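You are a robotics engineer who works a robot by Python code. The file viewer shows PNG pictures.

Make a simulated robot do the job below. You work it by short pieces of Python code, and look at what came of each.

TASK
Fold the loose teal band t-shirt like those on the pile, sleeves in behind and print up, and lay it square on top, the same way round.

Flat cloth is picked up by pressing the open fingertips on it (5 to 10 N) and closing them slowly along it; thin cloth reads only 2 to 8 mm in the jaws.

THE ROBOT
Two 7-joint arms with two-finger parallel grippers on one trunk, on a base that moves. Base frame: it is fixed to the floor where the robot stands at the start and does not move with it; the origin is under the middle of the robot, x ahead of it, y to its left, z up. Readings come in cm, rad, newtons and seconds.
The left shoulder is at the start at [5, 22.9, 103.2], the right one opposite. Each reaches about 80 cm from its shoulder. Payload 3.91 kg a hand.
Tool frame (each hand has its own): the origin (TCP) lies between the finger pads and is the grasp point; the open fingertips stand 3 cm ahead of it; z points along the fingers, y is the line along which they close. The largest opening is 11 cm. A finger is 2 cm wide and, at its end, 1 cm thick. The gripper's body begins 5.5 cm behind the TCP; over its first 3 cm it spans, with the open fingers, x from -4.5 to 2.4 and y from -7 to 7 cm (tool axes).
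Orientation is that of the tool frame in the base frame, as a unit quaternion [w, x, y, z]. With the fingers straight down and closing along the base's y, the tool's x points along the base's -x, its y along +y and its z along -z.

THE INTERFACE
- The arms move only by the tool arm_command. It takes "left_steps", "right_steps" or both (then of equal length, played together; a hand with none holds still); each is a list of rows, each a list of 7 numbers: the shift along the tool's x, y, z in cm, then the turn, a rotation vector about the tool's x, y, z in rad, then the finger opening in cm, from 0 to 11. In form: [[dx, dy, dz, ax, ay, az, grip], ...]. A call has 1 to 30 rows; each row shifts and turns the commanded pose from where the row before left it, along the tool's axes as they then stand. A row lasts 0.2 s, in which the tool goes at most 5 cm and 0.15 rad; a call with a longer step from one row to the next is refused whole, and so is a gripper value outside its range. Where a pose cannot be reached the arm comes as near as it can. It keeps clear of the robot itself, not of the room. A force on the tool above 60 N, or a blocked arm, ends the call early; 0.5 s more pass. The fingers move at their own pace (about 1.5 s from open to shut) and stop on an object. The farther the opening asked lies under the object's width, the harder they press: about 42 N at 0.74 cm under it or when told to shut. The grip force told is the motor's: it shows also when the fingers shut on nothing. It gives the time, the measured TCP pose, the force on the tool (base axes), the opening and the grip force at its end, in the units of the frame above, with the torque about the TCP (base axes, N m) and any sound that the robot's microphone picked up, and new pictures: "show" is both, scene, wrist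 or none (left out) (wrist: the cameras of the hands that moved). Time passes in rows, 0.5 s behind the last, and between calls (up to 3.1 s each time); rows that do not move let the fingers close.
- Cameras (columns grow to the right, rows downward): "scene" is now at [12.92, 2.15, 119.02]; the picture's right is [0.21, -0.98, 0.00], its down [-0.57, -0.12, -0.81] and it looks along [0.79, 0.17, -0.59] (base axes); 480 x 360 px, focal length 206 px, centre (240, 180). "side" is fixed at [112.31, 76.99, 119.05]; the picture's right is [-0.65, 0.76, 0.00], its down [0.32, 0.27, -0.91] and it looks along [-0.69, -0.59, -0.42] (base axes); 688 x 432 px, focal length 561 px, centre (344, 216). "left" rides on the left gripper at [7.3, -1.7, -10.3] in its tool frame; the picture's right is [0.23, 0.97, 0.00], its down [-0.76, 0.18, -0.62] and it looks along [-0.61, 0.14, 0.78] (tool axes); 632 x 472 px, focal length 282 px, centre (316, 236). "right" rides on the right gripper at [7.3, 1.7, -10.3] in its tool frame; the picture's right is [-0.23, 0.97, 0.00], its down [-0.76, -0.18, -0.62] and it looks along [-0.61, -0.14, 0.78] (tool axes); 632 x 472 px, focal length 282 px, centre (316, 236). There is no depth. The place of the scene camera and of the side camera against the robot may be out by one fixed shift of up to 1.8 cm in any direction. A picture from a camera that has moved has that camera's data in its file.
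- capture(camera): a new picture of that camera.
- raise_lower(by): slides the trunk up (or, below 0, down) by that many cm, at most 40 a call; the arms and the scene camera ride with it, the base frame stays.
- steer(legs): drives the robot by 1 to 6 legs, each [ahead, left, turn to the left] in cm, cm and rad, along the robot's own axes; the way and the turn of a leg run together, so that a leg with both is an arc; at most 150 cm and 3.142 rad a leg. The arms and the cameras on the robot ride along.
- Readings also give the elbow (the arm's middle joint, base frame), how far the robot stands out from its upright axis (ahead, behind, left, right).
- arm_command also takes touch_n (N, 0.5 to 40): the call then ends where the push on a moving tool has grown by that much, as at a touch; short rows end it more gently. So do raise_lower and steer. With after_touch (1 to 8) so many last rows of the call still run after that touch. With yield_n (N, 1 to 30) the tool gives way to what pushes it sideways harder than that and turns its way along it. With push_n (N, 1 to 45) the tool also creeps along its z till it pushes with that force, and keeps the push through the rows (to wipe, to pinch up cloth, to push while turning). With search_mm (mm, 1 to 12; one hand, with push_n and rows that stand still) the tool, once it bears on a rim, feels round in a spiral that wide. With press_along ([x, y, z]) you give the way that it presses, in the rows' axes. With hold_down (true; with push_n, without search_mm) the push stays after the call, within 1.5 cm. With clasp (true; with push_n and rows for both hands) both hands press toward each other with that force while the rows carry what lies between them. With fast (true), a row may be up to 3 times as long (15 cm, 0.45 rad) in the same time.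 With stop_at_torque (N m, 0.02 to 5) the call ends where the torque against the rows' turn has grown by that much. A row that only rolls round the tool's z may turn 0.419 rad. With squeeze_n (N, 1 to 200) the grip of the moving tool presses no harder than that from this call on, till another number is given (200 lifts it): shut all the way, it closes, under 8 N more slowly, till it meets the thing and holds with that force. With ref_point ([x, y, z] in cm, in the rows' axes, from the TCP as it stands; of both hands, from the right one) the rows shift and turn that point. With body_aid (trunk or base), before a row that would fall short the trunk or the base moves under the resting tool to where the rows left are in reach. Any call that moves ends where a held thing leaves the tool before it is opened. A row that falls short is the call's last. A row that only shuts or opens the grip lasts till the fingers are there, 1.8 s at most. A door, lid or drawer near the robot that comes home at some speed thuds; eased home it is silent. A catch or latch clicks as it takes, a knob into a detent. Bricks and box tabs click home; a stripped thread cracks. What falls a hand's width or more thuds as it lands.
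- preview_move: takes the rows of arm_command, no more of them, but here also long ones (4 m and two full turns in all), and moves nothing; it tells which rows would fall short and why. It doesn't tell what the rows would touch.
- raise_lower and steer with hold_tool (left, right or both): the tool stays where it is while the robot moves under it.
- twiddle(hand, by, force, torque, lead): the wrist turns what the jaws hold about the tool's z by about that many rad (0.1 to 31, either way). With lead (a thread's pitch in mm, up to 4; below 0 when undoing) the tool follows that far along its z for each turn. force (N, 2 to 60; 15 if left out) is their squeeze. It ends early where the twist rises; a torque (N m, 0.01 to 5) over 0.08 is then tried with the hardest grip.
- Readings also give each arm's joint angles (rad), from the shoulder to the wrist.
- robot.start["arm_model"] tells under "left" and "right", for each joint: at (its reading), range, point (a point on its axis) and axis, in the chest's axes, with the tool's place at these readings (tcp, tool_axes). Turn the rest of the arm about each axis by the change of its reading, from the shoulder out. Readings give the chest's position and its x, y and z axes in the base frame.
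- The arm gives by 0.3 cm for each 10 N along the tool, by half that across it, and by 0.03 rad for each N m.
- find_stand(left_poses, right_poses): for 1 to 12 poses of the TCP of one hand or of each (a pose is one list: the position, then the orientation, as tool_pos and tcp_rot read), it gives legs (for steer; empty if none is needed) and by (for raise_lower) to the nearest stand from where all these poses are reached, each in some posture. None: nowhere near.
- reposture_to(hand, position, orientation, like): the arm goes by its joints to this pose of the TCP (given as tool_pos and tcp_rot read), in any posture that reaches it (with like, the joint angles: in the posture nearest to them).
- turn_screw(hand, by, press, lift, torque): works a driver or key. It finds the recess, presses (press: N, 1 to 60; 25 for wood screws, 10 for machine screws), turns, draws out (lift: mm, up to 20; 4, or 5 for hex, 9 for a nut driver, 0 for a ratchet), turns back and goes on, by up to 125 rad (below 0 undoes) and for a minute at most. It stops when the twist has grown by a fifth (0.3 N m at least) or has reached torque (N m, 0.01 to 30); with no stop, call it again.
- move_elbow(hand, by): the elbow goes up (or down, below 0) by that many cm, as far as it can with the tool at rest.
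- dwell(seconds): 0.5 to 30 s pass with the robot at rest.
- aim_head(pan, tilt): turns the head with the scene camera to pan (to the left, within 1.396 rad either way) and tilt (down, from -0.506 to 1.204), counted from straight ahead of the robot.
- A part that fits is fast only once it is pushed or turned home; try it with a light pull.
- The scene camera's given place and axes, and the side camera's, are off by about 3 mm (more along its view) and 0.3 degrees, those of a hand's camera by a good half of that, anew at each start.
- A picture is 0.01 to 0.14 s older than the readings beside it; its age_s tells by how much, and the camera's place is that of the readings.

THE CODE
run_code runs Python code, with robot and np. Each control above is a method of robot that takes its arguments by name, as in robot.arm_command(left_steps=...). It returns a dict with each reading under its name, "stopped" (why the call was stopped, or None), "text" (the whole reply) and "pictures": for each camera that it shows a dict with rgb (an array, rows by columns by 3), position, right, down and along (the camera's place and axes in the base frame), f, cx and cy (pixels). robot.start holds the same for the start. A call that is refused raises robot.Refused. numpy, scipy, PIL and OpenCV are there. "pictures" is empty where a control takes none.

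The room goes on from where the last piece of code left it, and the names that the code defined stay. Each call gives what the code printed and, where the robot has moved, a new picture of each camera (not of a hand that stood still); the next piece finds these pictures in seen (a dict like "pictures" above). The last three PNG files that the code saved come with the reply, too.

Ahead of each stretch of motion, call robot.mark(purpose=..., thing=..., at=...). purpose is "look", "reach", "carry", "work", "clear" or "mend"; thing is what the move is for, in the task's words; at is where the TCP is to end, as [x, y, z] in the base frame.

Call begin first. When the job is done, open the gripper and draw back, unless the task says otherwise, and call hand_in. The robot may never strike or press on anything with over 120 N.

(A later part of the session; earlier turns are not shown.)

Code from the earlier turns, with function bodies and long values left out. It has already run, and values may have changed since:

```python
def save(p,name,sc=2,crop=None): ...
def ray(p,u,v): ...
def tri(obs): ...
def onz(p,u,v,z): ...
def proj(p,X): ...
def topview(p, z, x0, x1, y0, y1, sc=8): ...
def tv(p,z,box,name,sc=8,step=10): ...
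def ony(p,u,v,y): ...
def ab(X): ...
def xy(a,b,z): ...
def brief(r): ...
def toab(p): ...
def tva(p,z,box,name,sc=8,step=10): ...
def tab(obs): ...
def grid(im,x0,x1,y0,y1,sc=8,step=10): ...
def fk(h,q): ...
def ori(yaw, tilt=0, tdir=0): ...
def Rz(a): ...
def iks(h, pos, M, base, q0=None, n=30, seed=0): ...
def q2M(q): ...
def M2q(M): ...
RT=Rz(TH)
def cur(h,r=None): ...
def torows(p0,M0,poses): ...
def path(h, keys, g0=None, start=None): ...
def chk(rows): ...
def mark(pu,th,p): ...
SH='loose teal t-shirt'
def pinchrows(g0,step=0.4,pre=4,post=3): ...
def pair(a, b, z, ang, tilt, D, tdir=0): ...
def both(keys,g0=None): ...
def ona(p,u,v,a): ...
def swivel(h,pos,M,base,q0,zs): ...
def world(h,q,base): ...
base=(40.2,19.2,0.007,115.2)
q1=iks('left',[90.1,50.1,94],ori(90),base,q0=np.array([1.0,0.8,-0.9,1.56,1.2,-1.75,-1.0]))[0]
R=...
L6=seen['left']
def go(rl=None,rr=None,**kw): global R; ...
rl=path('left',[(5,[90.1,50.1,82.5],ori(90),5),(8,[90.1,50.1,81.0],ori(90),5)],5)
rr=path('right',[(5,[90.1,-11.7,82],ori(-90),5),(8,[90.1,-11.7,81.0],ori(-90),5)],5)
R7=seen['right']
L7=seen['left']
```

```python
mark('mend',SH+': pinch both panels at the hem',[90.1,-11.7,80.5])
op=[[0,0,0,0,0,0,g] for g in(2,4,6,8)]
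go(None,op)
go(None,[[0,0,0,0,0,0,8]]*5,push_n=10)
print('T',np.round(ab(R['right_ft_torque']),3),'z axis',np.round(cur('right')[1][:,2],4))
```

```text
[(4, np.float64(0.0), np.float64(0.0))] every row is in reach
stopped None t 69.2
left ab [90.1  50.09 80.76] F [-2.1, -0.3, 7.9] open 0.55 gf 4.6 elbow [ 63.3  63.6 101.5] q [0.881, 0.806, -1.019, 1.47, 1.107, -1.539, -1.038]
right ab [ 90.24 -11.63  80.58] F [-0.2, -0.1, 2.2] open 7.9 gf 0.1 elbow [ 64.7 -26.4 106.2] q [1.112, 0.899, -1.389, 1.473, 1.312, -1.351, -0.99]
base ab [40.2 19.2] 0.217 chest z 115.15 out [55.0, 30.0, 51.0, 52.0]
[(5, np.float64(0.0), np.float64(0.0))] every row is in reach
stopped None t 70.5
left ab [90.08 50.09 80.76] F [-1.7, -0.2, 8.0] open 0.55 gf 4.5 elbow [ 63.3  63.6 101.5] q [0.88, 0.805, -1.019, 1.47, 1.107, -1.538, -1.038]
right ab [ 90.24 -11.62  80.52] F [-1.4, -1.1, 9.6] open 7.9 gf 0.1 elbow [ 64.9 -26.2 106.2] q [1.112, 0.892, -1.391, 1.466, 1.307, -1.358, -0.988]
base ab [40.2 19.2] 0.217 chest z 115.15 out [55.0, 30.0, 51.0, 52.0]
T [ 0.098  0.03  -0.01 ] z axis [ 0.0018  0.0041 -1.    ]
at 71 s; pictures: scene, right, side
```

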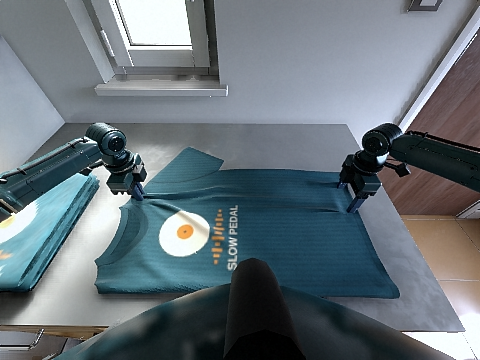

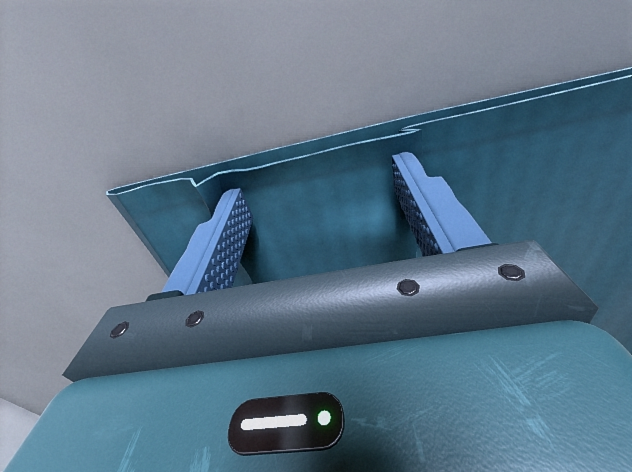

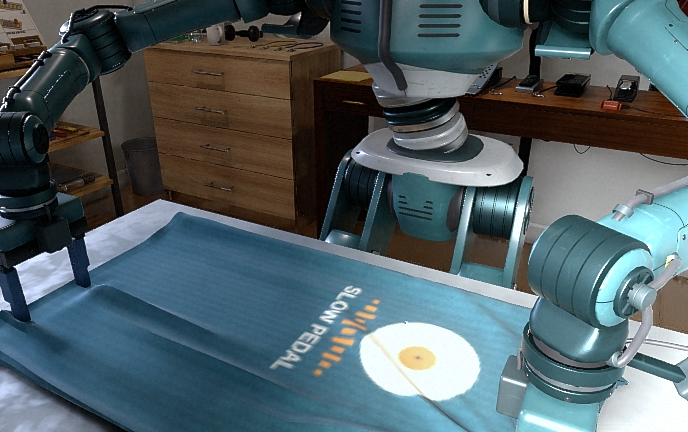

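```python
go(None,[[0,0,0,0,0,0,float(g)] for g in np.arange(7.5,3.4,-0.4)],push_n=10)
print('T',np.round(ab(R['right_ft_torque']),3))
save(robot.capture(camera='right')['pictures']['right'],'a.png',3,(90,60,470,300))
```

```text
[(11, np.float64(0.0), np.float64(0.0))] every row is in reach
stopped None t 73.2
left ab [90.08 50.09 80.76] F [-1.6, -0.5, 6.9] open 0.55 gf 4.8 elbow [ 63.3  63.6 101.5] q [0.881, 0.806, -1.018, 1.47, 1.107, -1.539, -1.038]
right ab [ 90.33 -11.57  80.5 ] F [-1.5, 0.1, 9.3] open 3.45 gf 2.3 elbow [ 65.  -26.1 106.1] q [1.112, 0.885, -1.388, 1.454, 1.312, -1.365, -0.991]
base ab [40.2 19.2] 0.217 chest z 115.15 out [55.0, 30.0, 51.0, 52.0]
T [0.128 0.075 0.   ]
at 73 s; pictures: scene, right, side, a.png
```

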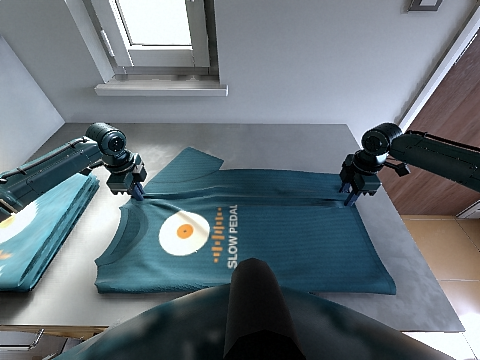

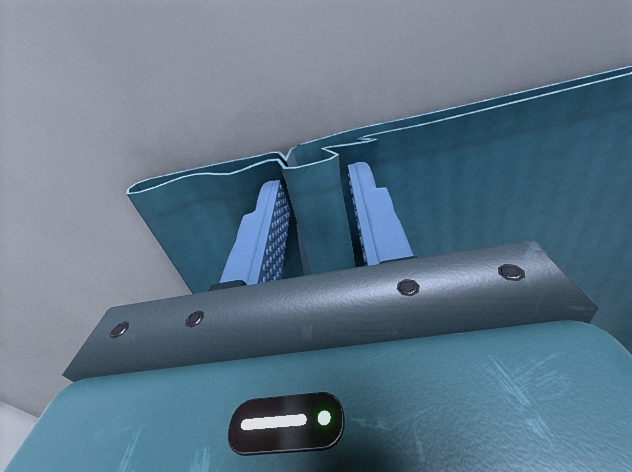

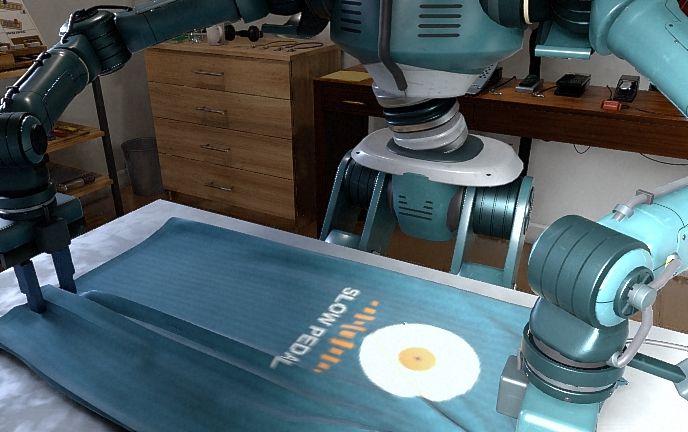

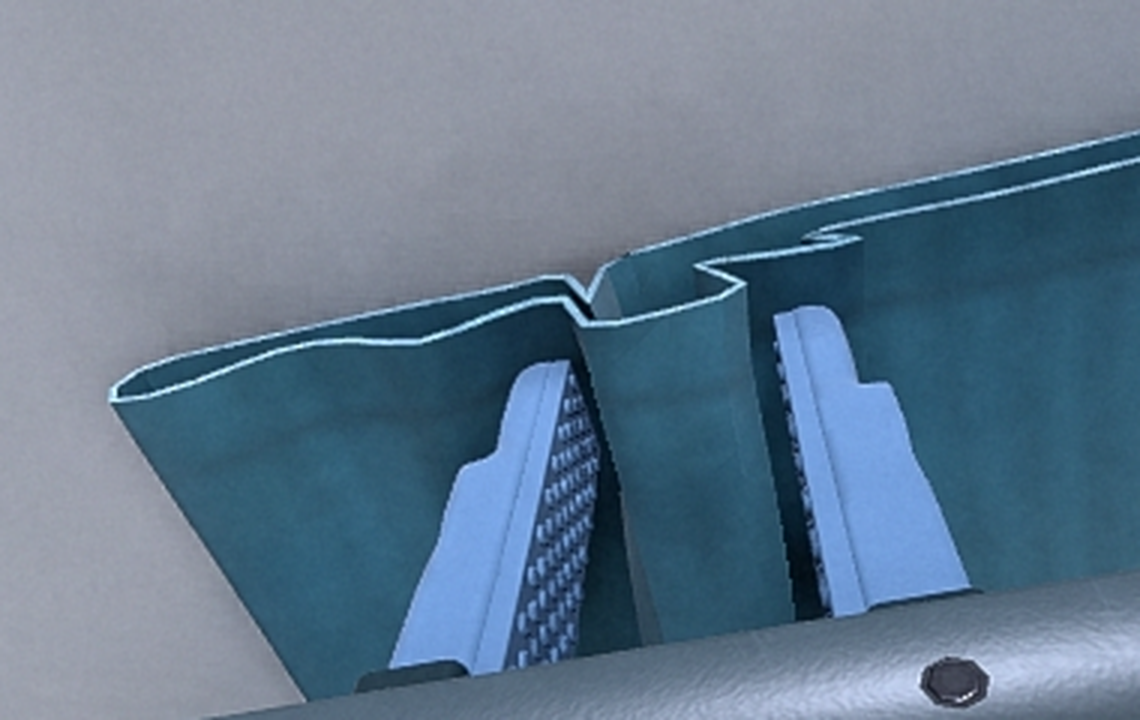

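```python
go(None,[[0,0,0,0,0,0,float(g)] for g in (3.1,2.7,2.3,1.9,1.5,1.1,0.7,0.3,0,0,0)],push_n=10)
save(robot.capture(camera='right')['pictures']['right'],'a.png',5,(200,100,420,260))
```

```text
[(11, np.float64(0.0), np.float64(0.0))] every row is in reach
stopped None t 76.5
left ab [90.07 50.09 80.76] F [-1.2, -0.6, 5.9] open 0.55 gf 4.3 elbow [ 63.3  63.6 101.5] q [0.88, 0.805, -1.019, 1.47, 1.107, -1.538, -1.038]
right ab [ 90.19 -11.57  80.53] F [-3.8, -1.4, 11.5] open 0.42 gf 42.5 elbow [ 64.9 -26.2 106.1] q [1.11, 0.888, -1.386, 1.461, 1.311, -1.368, -0.988]
base ab [40.2 19.2] 0.217 chest z 115.15 out [55.0, 30.0, 51.0, 52.0]
at 76 s; pictures: scene, right, side, a.png
```

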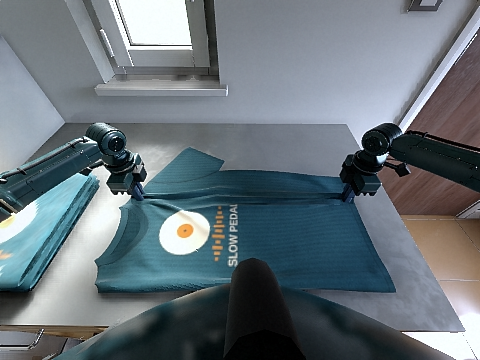

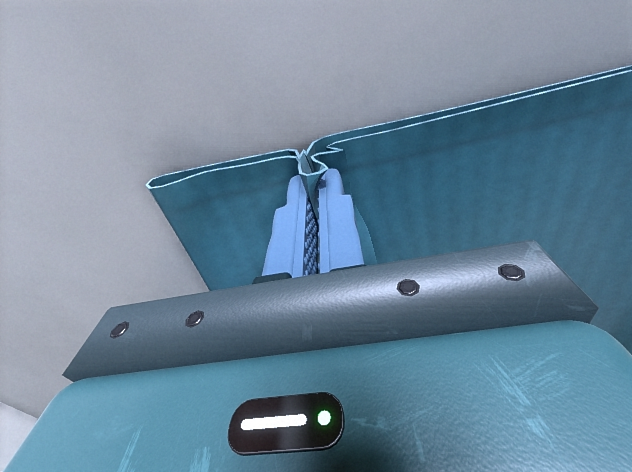

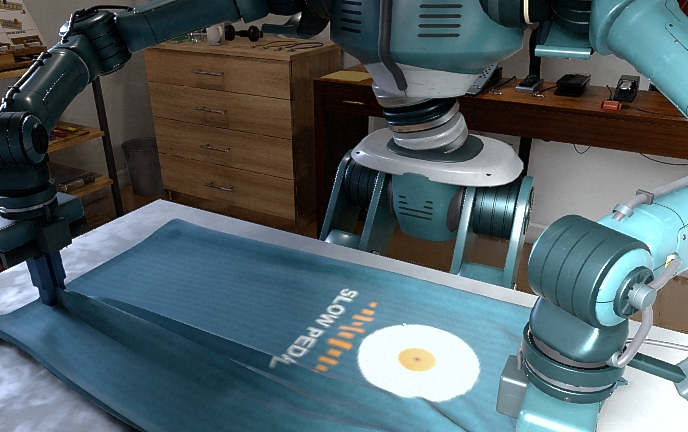

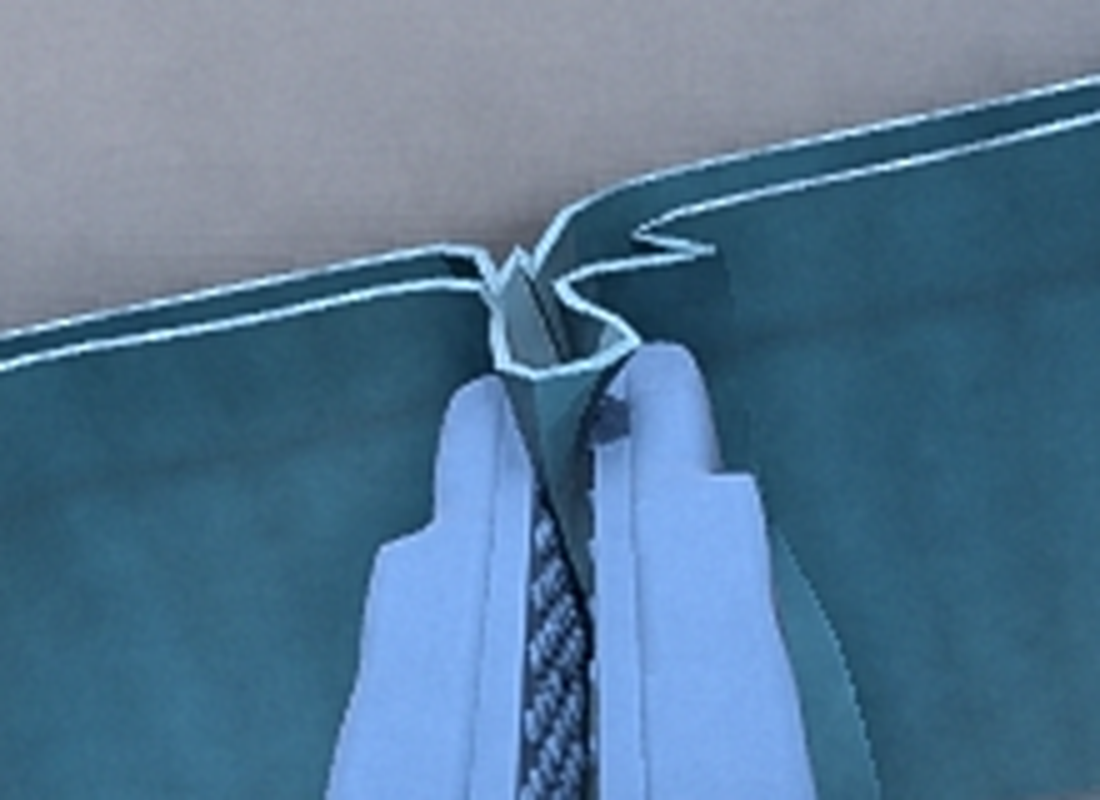

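```python
mark('work',SH+': lift the far fold line',[67,50.1,104.7])
go([[0,0,0,0,0,0,0]]*3,None,squeeze_n=30)
D=np.linalg.norm(cur('left')[0][:2]-cur('right')[0][:2]);print(D)
keys=[(3,pair(89.5,19.25,85,0,0,D+.1,180),0),(7,pair(86,19.25,93,0,0,D+.3,180),0),(12,pair(78,19.25,101.5,0,0,D+.4,180),0),(18,pair(67.5,19.25,104.8,0,0,D+.4,180),0)]
rl,rr=both(keys,0)
print(chk(rl),robot.preview_move(left_steps=rl,right_steps=rr)['text'])
```

```text
[(3, np.float64(0.0), np.float64(0.0))] every row is in reach
stopped None t 77.4
left ab [90.02 50.09 80.78] F [-1.0, -0.2, 6.8] open 0.35 gf 24.3 elbow [ 63.3  63.6 101.5] q [0.88, 0.806, -1.018, 1.471, 1.108, -1.538, -1.042]
right ab [ 90.19 -11.57  80.52] F [-3.8, -1.4, 11.5] open 0.42 gf 41.6 elbow [ 65.  -26.1 106.1] q [1.11, 0.888, -1.388, 1.461, 1.311, -1.368, -0.988]
base ab [40.2 19.2] 0.217 chest z 115.15 out [55.0, 30.0, 52.0, 52.0]
61.660305707967424
(18, np.float64(2.53), np.float64(0.003)) every row is in reach
at 77 s; pictures: scene, side
```

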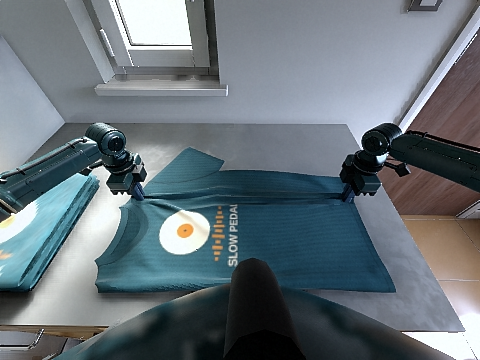

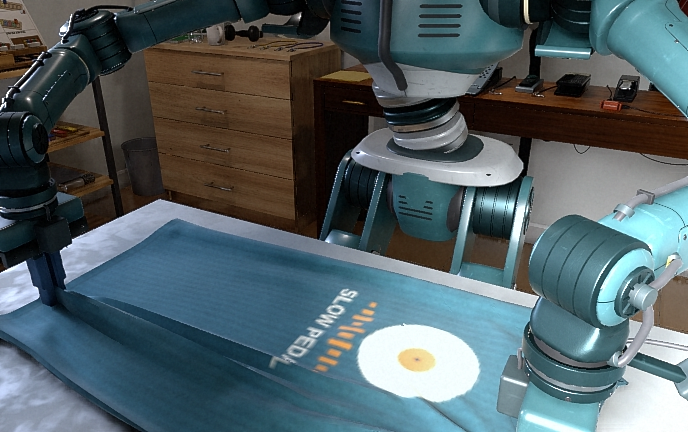

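```python
rest=(rl[7:],rr[7:])
go(rl[:7],rr[:7])
save(R['pictures']['right'] if 'right' in R['pictures'] else robot.capture(camera='right')['pictures']['right'],'a.png',4,(180,60,470,260))
```

```text
[(7, np.float64(2.37), np.float64(0.003)), (7, np.float64(2.34), np.float64(0.002))] every row is in reach
stopped None t 79.4
left ab [86.12 50.23 92.68] F [0.7, -0.6, -0.6] open 0.35 gf 24.3 elbow [ 61.9  66.8 105.5] q [0.984, 0.951, -0.899, 1.765, 1.283, -1.803, -0.908]
right ab [ 86.04 -11.77  92.46] F [0.2, 0.2, -0.5] open 0.4 gf 42.3 elbow [ 61.9 -29.6 110.4] q [1.25, 1.066, -1.276, 1.787, 1.421, -1.62, -0.874]
base ab [40.2 19.2] 0.217 chest z 115.14 out [52.0, 30.0, 55.0, 56.0]
at 80 s; pictures: scene, right, left, side, a.png
```

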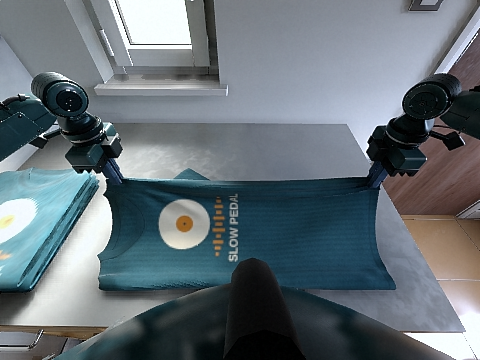

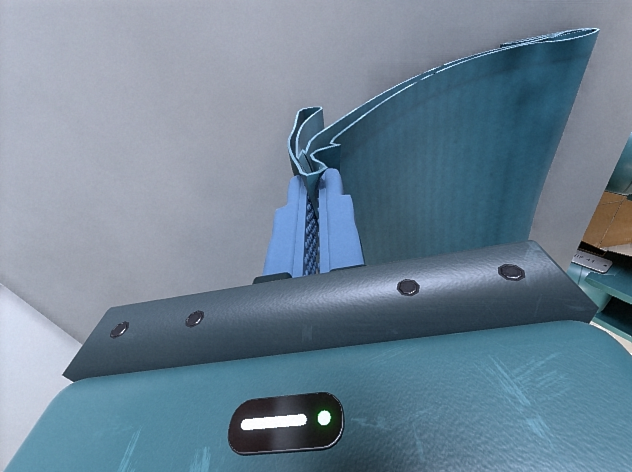

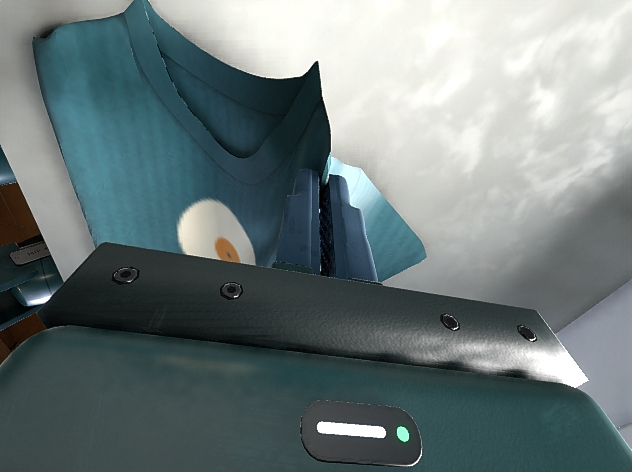

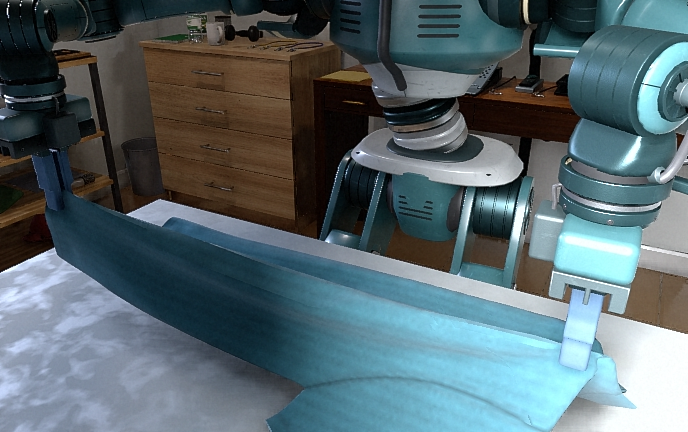

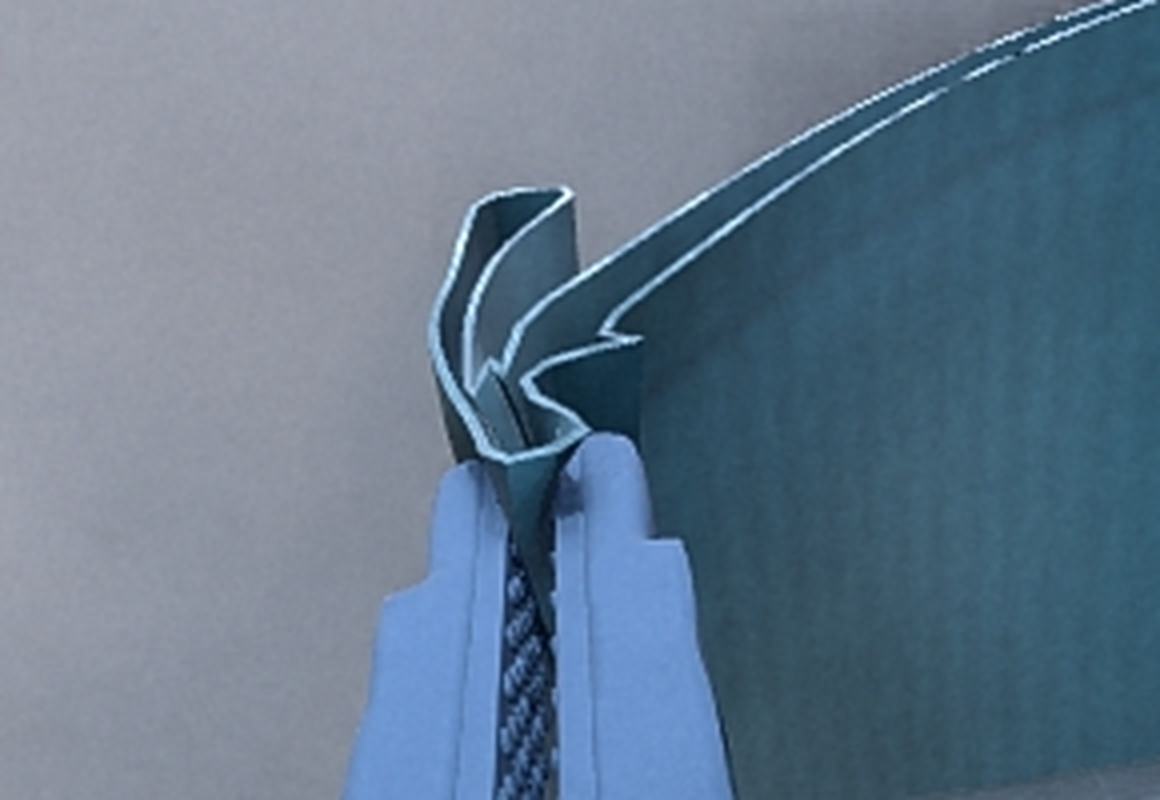

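```python
keys=[(5,pair(78,19.25,101,0,0,D+.4,180),0),(11,pair(67.5,19.25,104.5,0,0,D+.4,180),0)]
go(*both(keys,0))
```

```text
[(11, np.float64(2.63), np.float64(0.002)), (11, np.float64(2.67), np.float64(0.002))] every row is in reach
stopped None t 83.0
left ab [ 67.52  50.23 104.38] F [0.7, -0.6, -0.7] open 0.35 gf 23.7 elbow [ 50.   73.  114.6] q [1.173, 1.463, -0.792, 2.435, 1.834, -1.852, -0.585]
right ab [ 67.46 -11.79 104.43] F [0.0, 0.7, -0.4] open 0.4 gf 42.1 elbow [ 49.1 -34.4 115.7] q [1.403, 1.527, -1.031, 2.442, 1.855, -1.81, -0.614]
base ab [40.2 19.2] 0.217 chest z 115.21 out [33.0, 30.0, 60.0, 60.0]
at 83 s; pictures: scene, right, left, side
```

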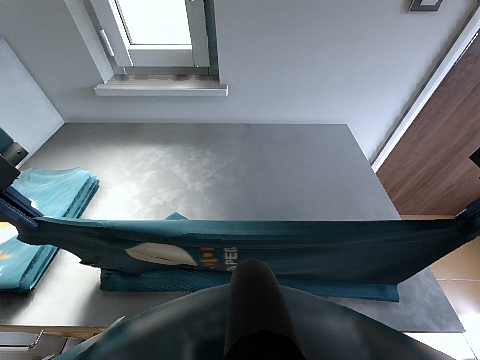

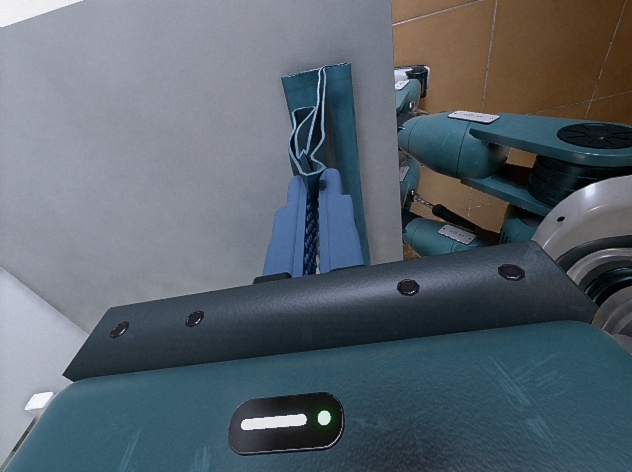

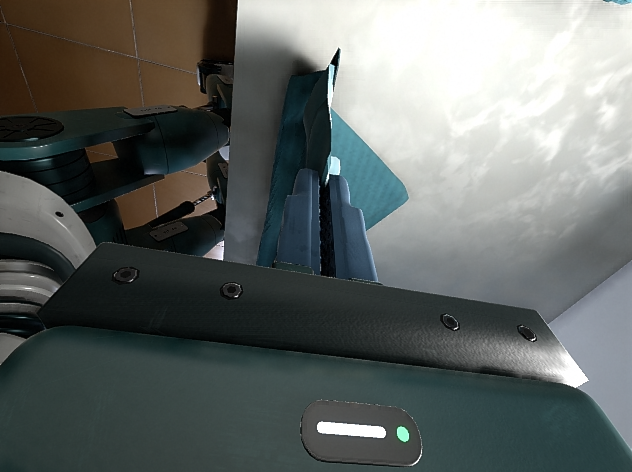

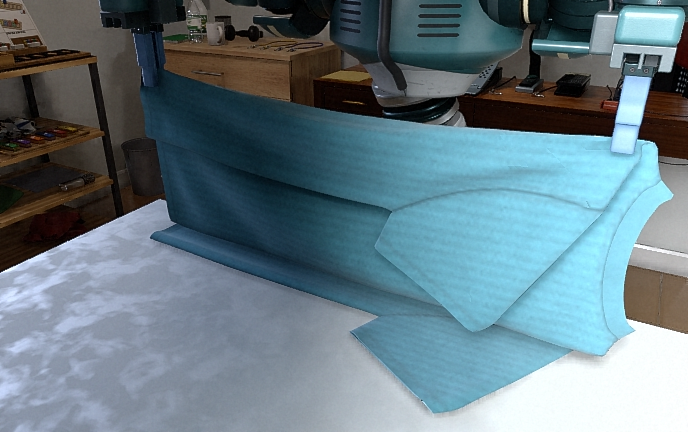

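```python
Sd8=seen['side'];L8=seen['left'];R8=seen['right'];Sc8=seen['scene']
def A(p,u,v,z): return np.round(ab(onz(p,u,v,z)),1)
print('right: flap edge',A(R8,282,77,78),'fold',A(R8,351,63,78),A(R8,369,262,78),'table edge',A(R8,392,60,77.2),A(R8,402,250,77.2))
print('left: fold',A(L8,291,76,78),A(L8,272,180,78),A(L8,259,260,78),'sleeve tip',A(L8,409,197,77.5),'table edge',A(L8,234,60,77.2),A(L8,224,250,77.2))
print('side: flap corner',A(Sd8,150,237,78.0),'armpit',A(Sd8,378,316,78.0),'sleeve',A(Sd8,351,332,78),A(Sd8,434,412,78))
print('scene fold',A(Sc8,100,290,78.5),A(Sc8,150,292,78.5),A(Sc8,340,297,78.5),A(Sc8,399,302,78.5))
def onb(p,u,v,b):
    o,d=ray(toab(p),u,v);return np.round(o+d*(b-o[1])/d[1],1)
print('far sleeve tip',onb(Sd8,476,331,39),ona(Sd8,476,331,69),ona(Sd8,476,331,71))
save(R8,'a.png',5,(250,40,410,200));save(L8,'b.png',5,(250,40,420,200));save(Sd8,'c.png',2.5,(130,190,688,432))
```

```text
right: flap edge [ 70.9 -14.2  78. ] fold [ 63.  -13.8  78. ] [64.6 17.5 78. ] table edge [ 58.4 -12.9  77.2] [58.5 16.7 77.2]
left: fold [64.4 51.3 78. ] [64.  37.7 78. ] [63.9 21.6 78. ] sleeve tip [84.7 39.4 77.5] table edge [57.8 51.2 77.2] [57.6 21.8 77.2]
side: flap corner [ 69.9 -14.7  78. ] armpit [72.1 27.2 78. ] sleeve [76.6 25.8 78. ] [84.3 39.2 78. ]
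scene fold [64.1 50.6 78.5] [63.7 39.4 78.5] [63.1 -2.2 78.5] [ 62.3 -14.5  78.5]
far sleeve tip [69.3 39.  78.1] [69.  38.9 77.9] [71.  39.4 79.3]
at 83 s; pictures: a.png, b.png, c.png
```

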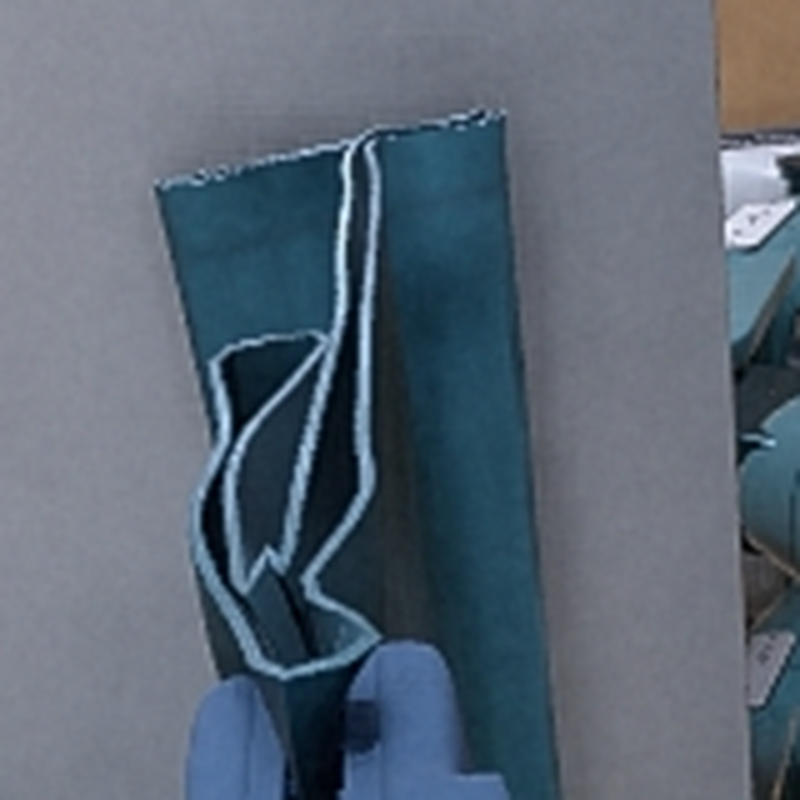

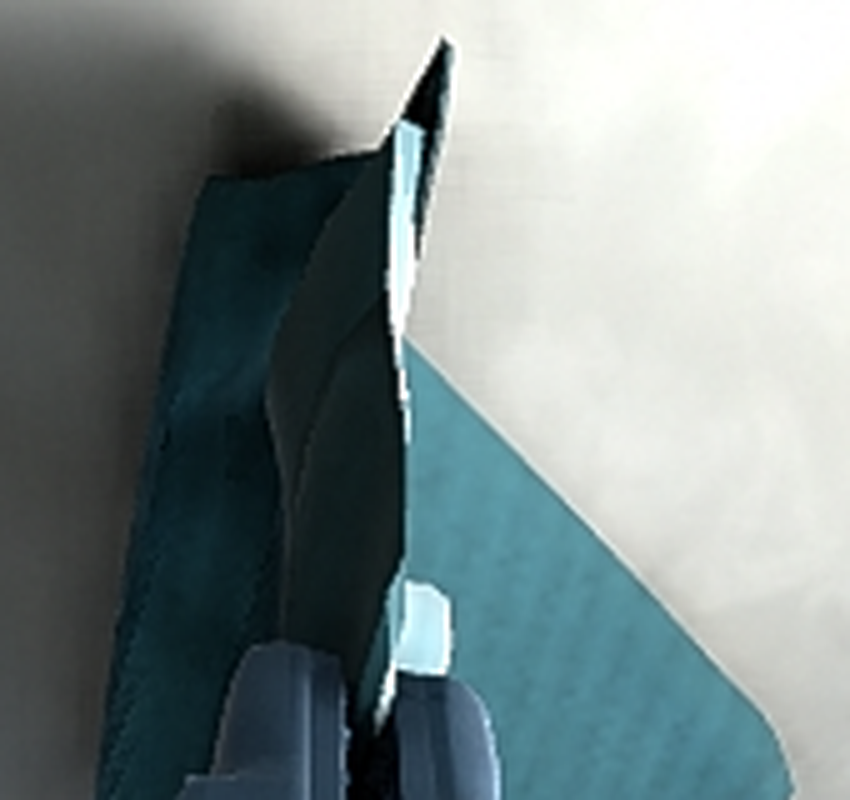

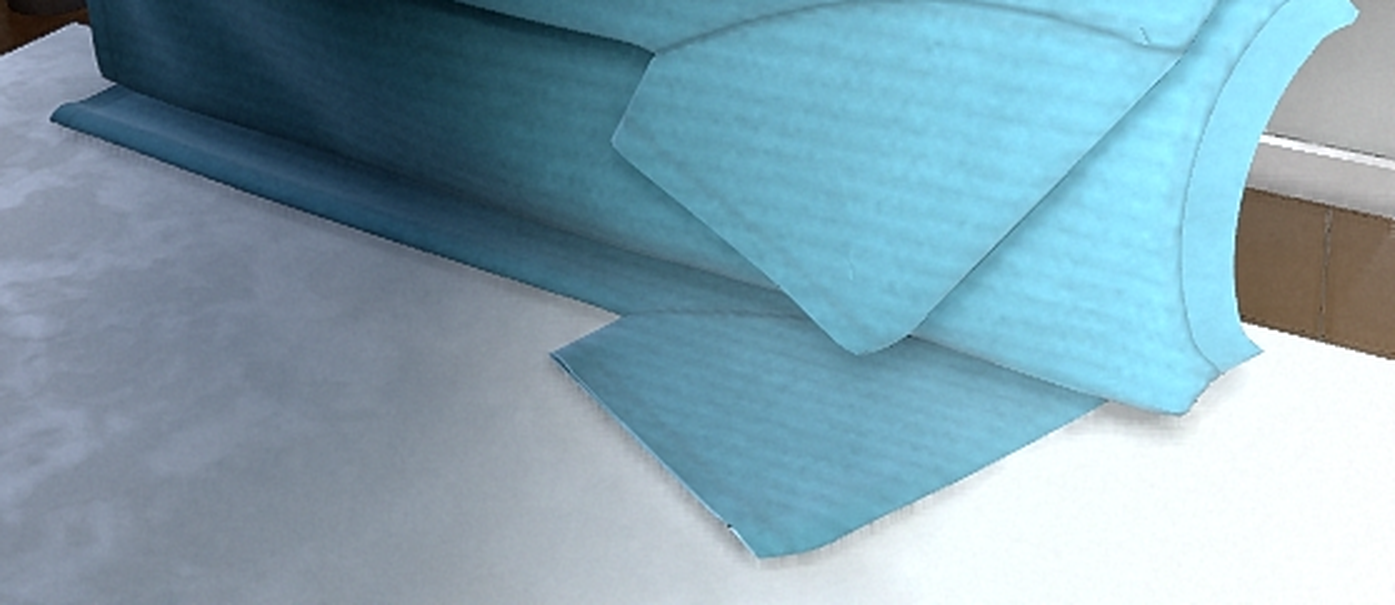

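```python
mark('work',SH+': bring the far sleeve over the near fold',[59.9,50.2,106.2])
go(*both([(3,pair(67.3,19.25,106.2,0.02,0,D+.4,180),0)],0))
R=robot.steer(legs=[[-8,0,0]]);brief(R)
```

```text
[(3, np.float64(0.62), np.float64(0.008)), (3, np.float64(0.65), np.float64(0.006))] every row is in reach
stopped None t 85.7
left ab [ 67.93  50.35 106.21] F [0.4, -0.8, -0.6] open 0.35 gf 24.2 elbow [ 51.   72.9 114.6] q [1.213, 1.429, -0.757, 2.396, 1.883, -1.911, -0.602]
right ab [ 66.65 -11.86 106.15] F [0.0, 0.4, -0.5] open 0.4 gf 42.0 elbow [ 49.  -34.4 115.9] q [1.442, 1.531, -0.988, 2.442, 1.925, -1.857, -0.586]
base ab [40.2 19.2] 0.217 chest z 115.21 out [34.0, 30.0, 60.0, 60.0]
stopped None t 87.3
left ab [ 59.82  50.18 106.22] F [0.2, -0.8, -0.8] open 0.35 gf 23.7 elbow [ 43.   72.7 114.5] q [1.213, 1.426, -0.759, 2.396, 1.883, -1.913, -0.597]
right ab [ 58.54 -11.92 106.19] F [0.0, 0.3, -0.4] open 0.4 gf 42.1 elbow [ 40.9 -34.5 115.9] q [1.442, 1.529, -0.988, 2.442, 1.925, -1.859, -0.585]
base ab [32.5 19.3] 0.217 chest z 115.2 out [33.0, 30.0, 60.0, 60.0]
at 88 s; pictures: scene, right, left, side
```

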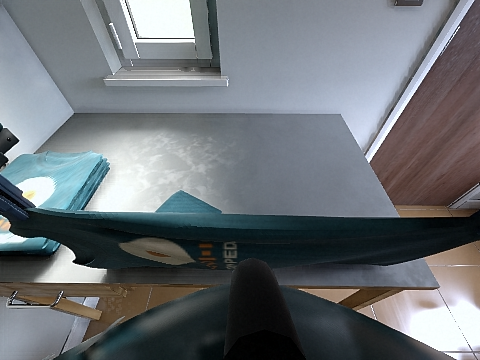

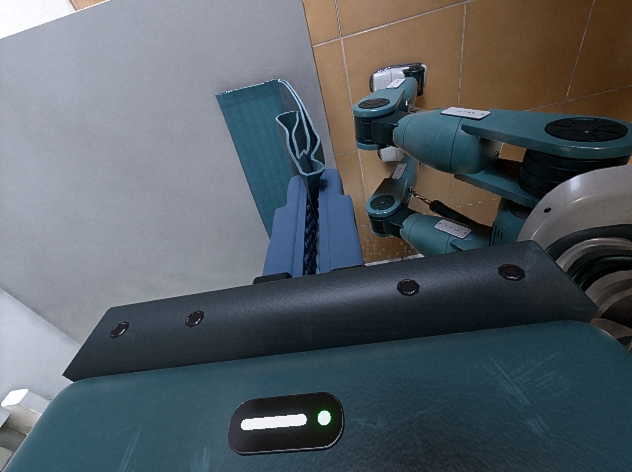

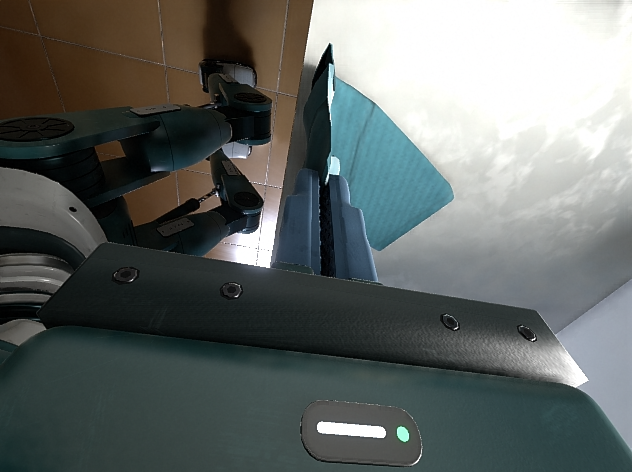

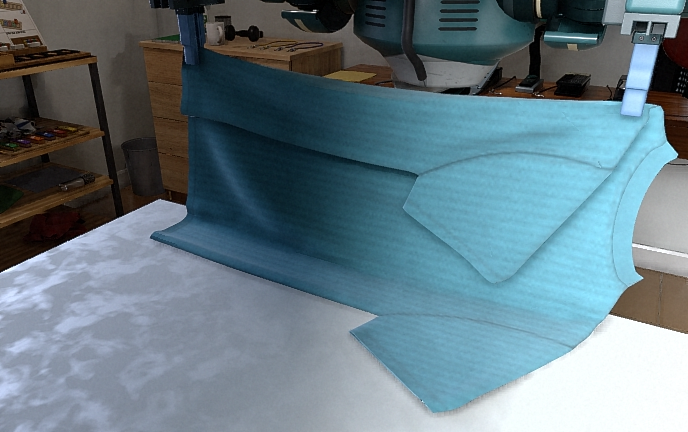

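```python
R9=seen['right'];Sd9=seen['side']
print('right: flap edge',A(R9,216,95,78),'bend',A(R9,278,79,77.8),'table edge',A(R9,317,70,77.2))
print('far sleeve tip',onb(Sd9,494,283,39),onb(Sd9,494,283,38.5),ona(Sd9,494,283,62))
print('scene bend',A(seen['scene'],105,268,79),A(seen['scene'],380,266,79))
print('strip edge',[ona(Sd9,*uv,a) for uv in[(181,112),(300,146),(416,175)] for a in(59,61)])
save(R9,'a.png',5,(200,50,360,200))
```

```text
right: flap edge [ 70.9 -14.2  78. ] bend [ 62.8 -14.   77.8] table edge [ 58.  -13.7  77.2]
far sleeve tip [62.5 39.  81.2] [60.1 38.5 79.7] [62.  38.9 80.9]
scene bend [60.5 51.2 79. ] [ 61.4 -13.5  79. ]
strip edge [array([ 59. , -15.5,  96. ]), array([ 61. , -13.5,  96.7]), array([59. ,  7.7, 93.7]), array([61. ,  9. , 94.5]), array([59. , 26.2, 92.5]), array([61. , 27. , 93.3])]
at 88 s; pictures: a.png
```

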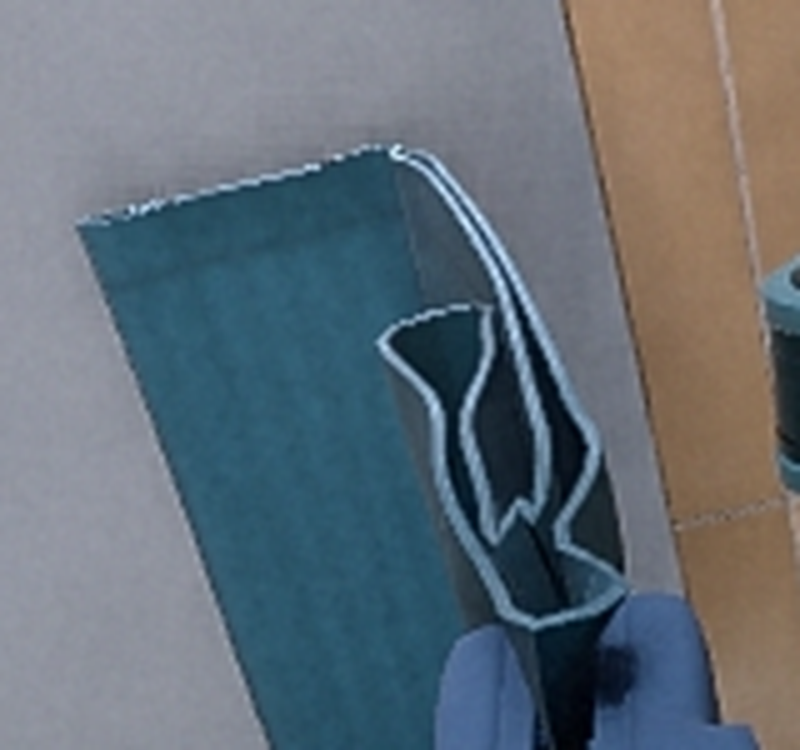

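```python
D4=D+.4
keys=[(3,pair(59.1,19.15,102.8,0.02,0,D4,180),0),(6,pair(62,19.15,99.5,0.02,1,D4,180),0),(11,pair(69.2,19.15,93,0.02,5,D4,180),0),(16,pair(75.8,19.15,87.4,0.02,9,D4,180),0),(21,pair(81.5,19.15,83.4,0.02,13,D4,180),0),(25,pair(85.3,19.15,81.7,0.02,15,D4,180),0)]
mark('work',SH+': lay the far side in behind',[85.9,50.2,81.7])
go(*both(keys,0))
Sc10=robot.capture(camera='scene')['pictures']['scene']
tva(Sc10,78.6,(50,105,-25,70),'a.png',12,5)
```

```text
[(25, np.float64(2.04), np.float64(0.014)), (25, np.float64(2.04), np.float64(0.014))] every row is in reach
stopped None t 95.3
left ab [85.87 50.12 81.72] F [-0.1, -0.3, 0.2] open 0.35 gf 24.5 elbow [ 61.8  57.4 103.8] q [1.107, 0.56, -1.143, 0.941, 1.236, -1.721, -1.281]
right ab [ 84.75 -11.83  81.71] F [-0.4, -0.4, -0.2] open 0.4 gf 41.7 elbow [ 61.5 -20.9 105.7] q [1.173, 0.661, -1.339, 1.044, 1.408, -1.637, -1.183]
base ab [32.5 19.3] 0.217 chest z 115.23 out [63.0, 30.0, 45.0, 46.0]
at 95 s; pictures: scene, right, left, side, a.png
```

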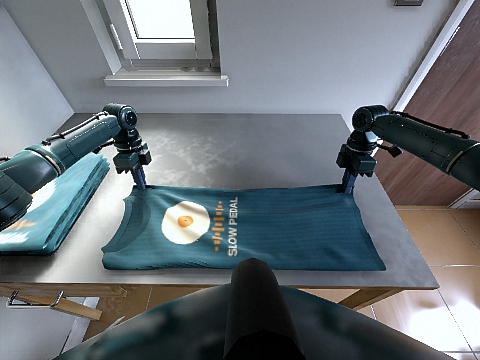

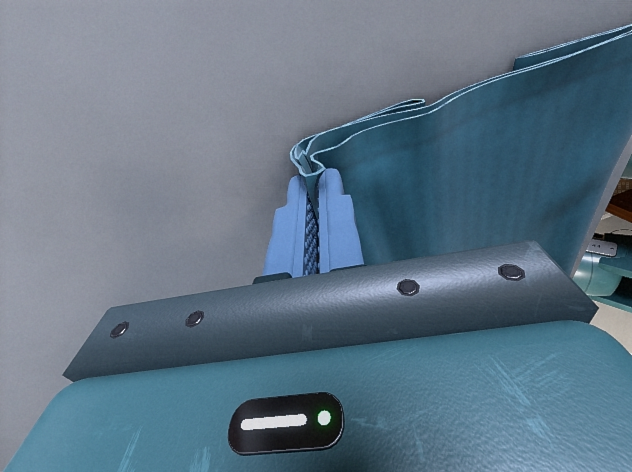

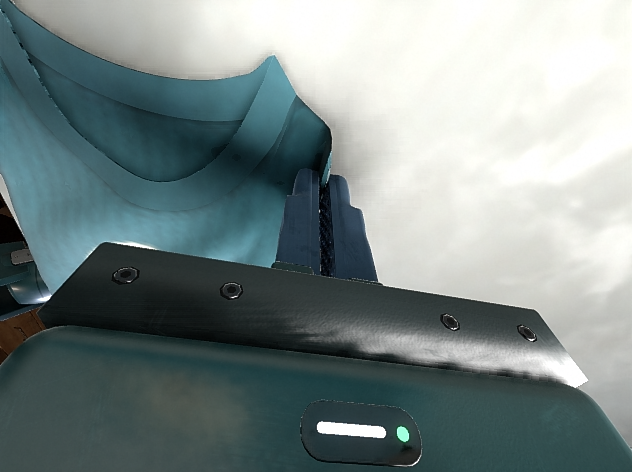

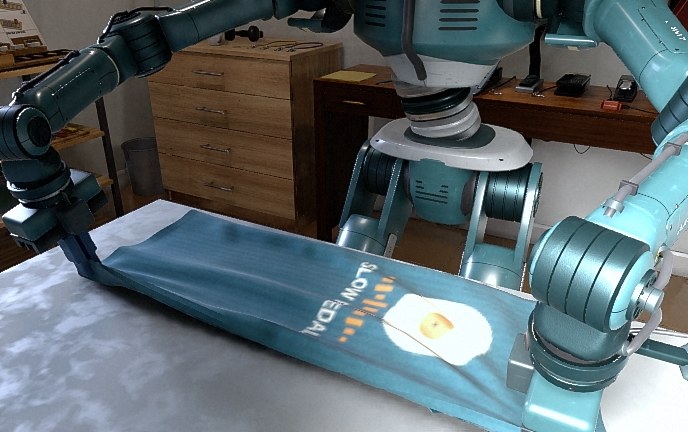

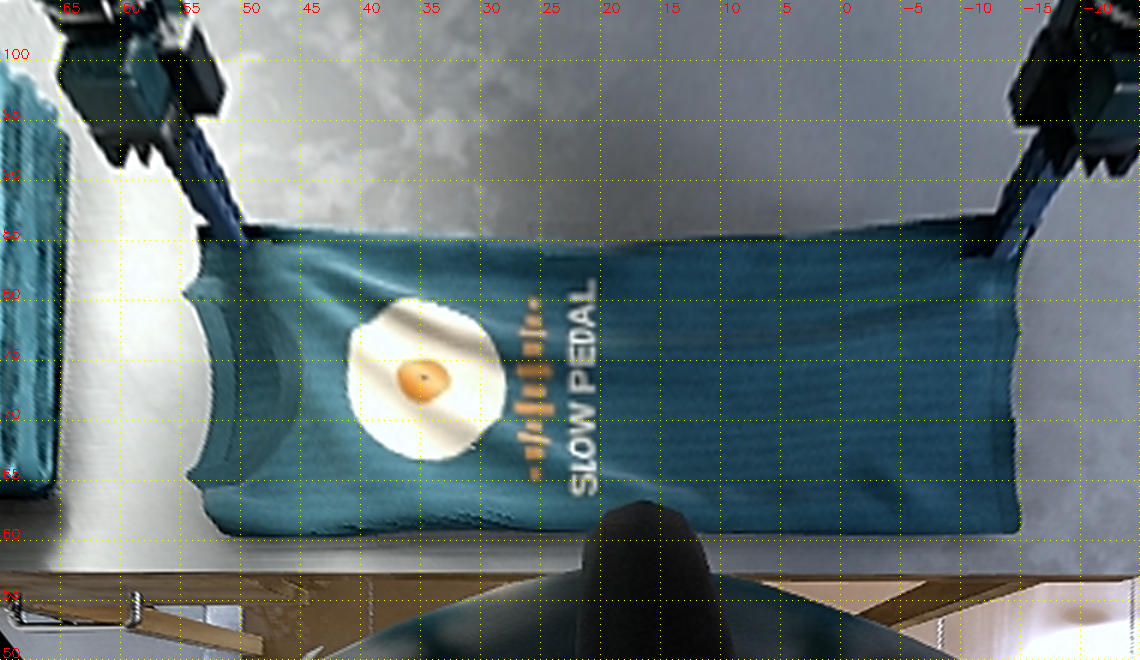

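```python
go(*both([(4,pair(87.4,19.15,81.7,0.02,15,D4+0.7,180),0)],0))
Sc10=robot.capture(camera='scene')['pictures']['scene']
tva(Sc10,78.6,(50,105,-25,70),'a.png',12,5)
```

```text
[(4, np.float64(0.55), np.float64(0.001)), (4, np.float64(0.52), np.float64(0.001))] every row is in reach
stopped None t 96.6
left ab [88.07 50.45 81.73] F [0.0, -1.8, 0.2] open 0.35 gf 24.3 elbow [ 63.5  54.7 104.6] q [1.159, 0.469, -1.152, 0.737, 1.215, -1.702, -1.382]
right ab [ 86.8  -12.23  81.66] F [-0.5, 0.2, -0.1] open 0.4 gf 42.4 elbow [ 63.  -18.8 105.9] q [1.199, 0.578, -1.339, 0.866, 1.4, -1.644, -1.274]
base ab [32.5 19.3] 0.217 chest z 115.23 out [65.0, 30.0, 42.0, 44.0]
at 97 s; pictures: scene, right, left, side, a.png
```

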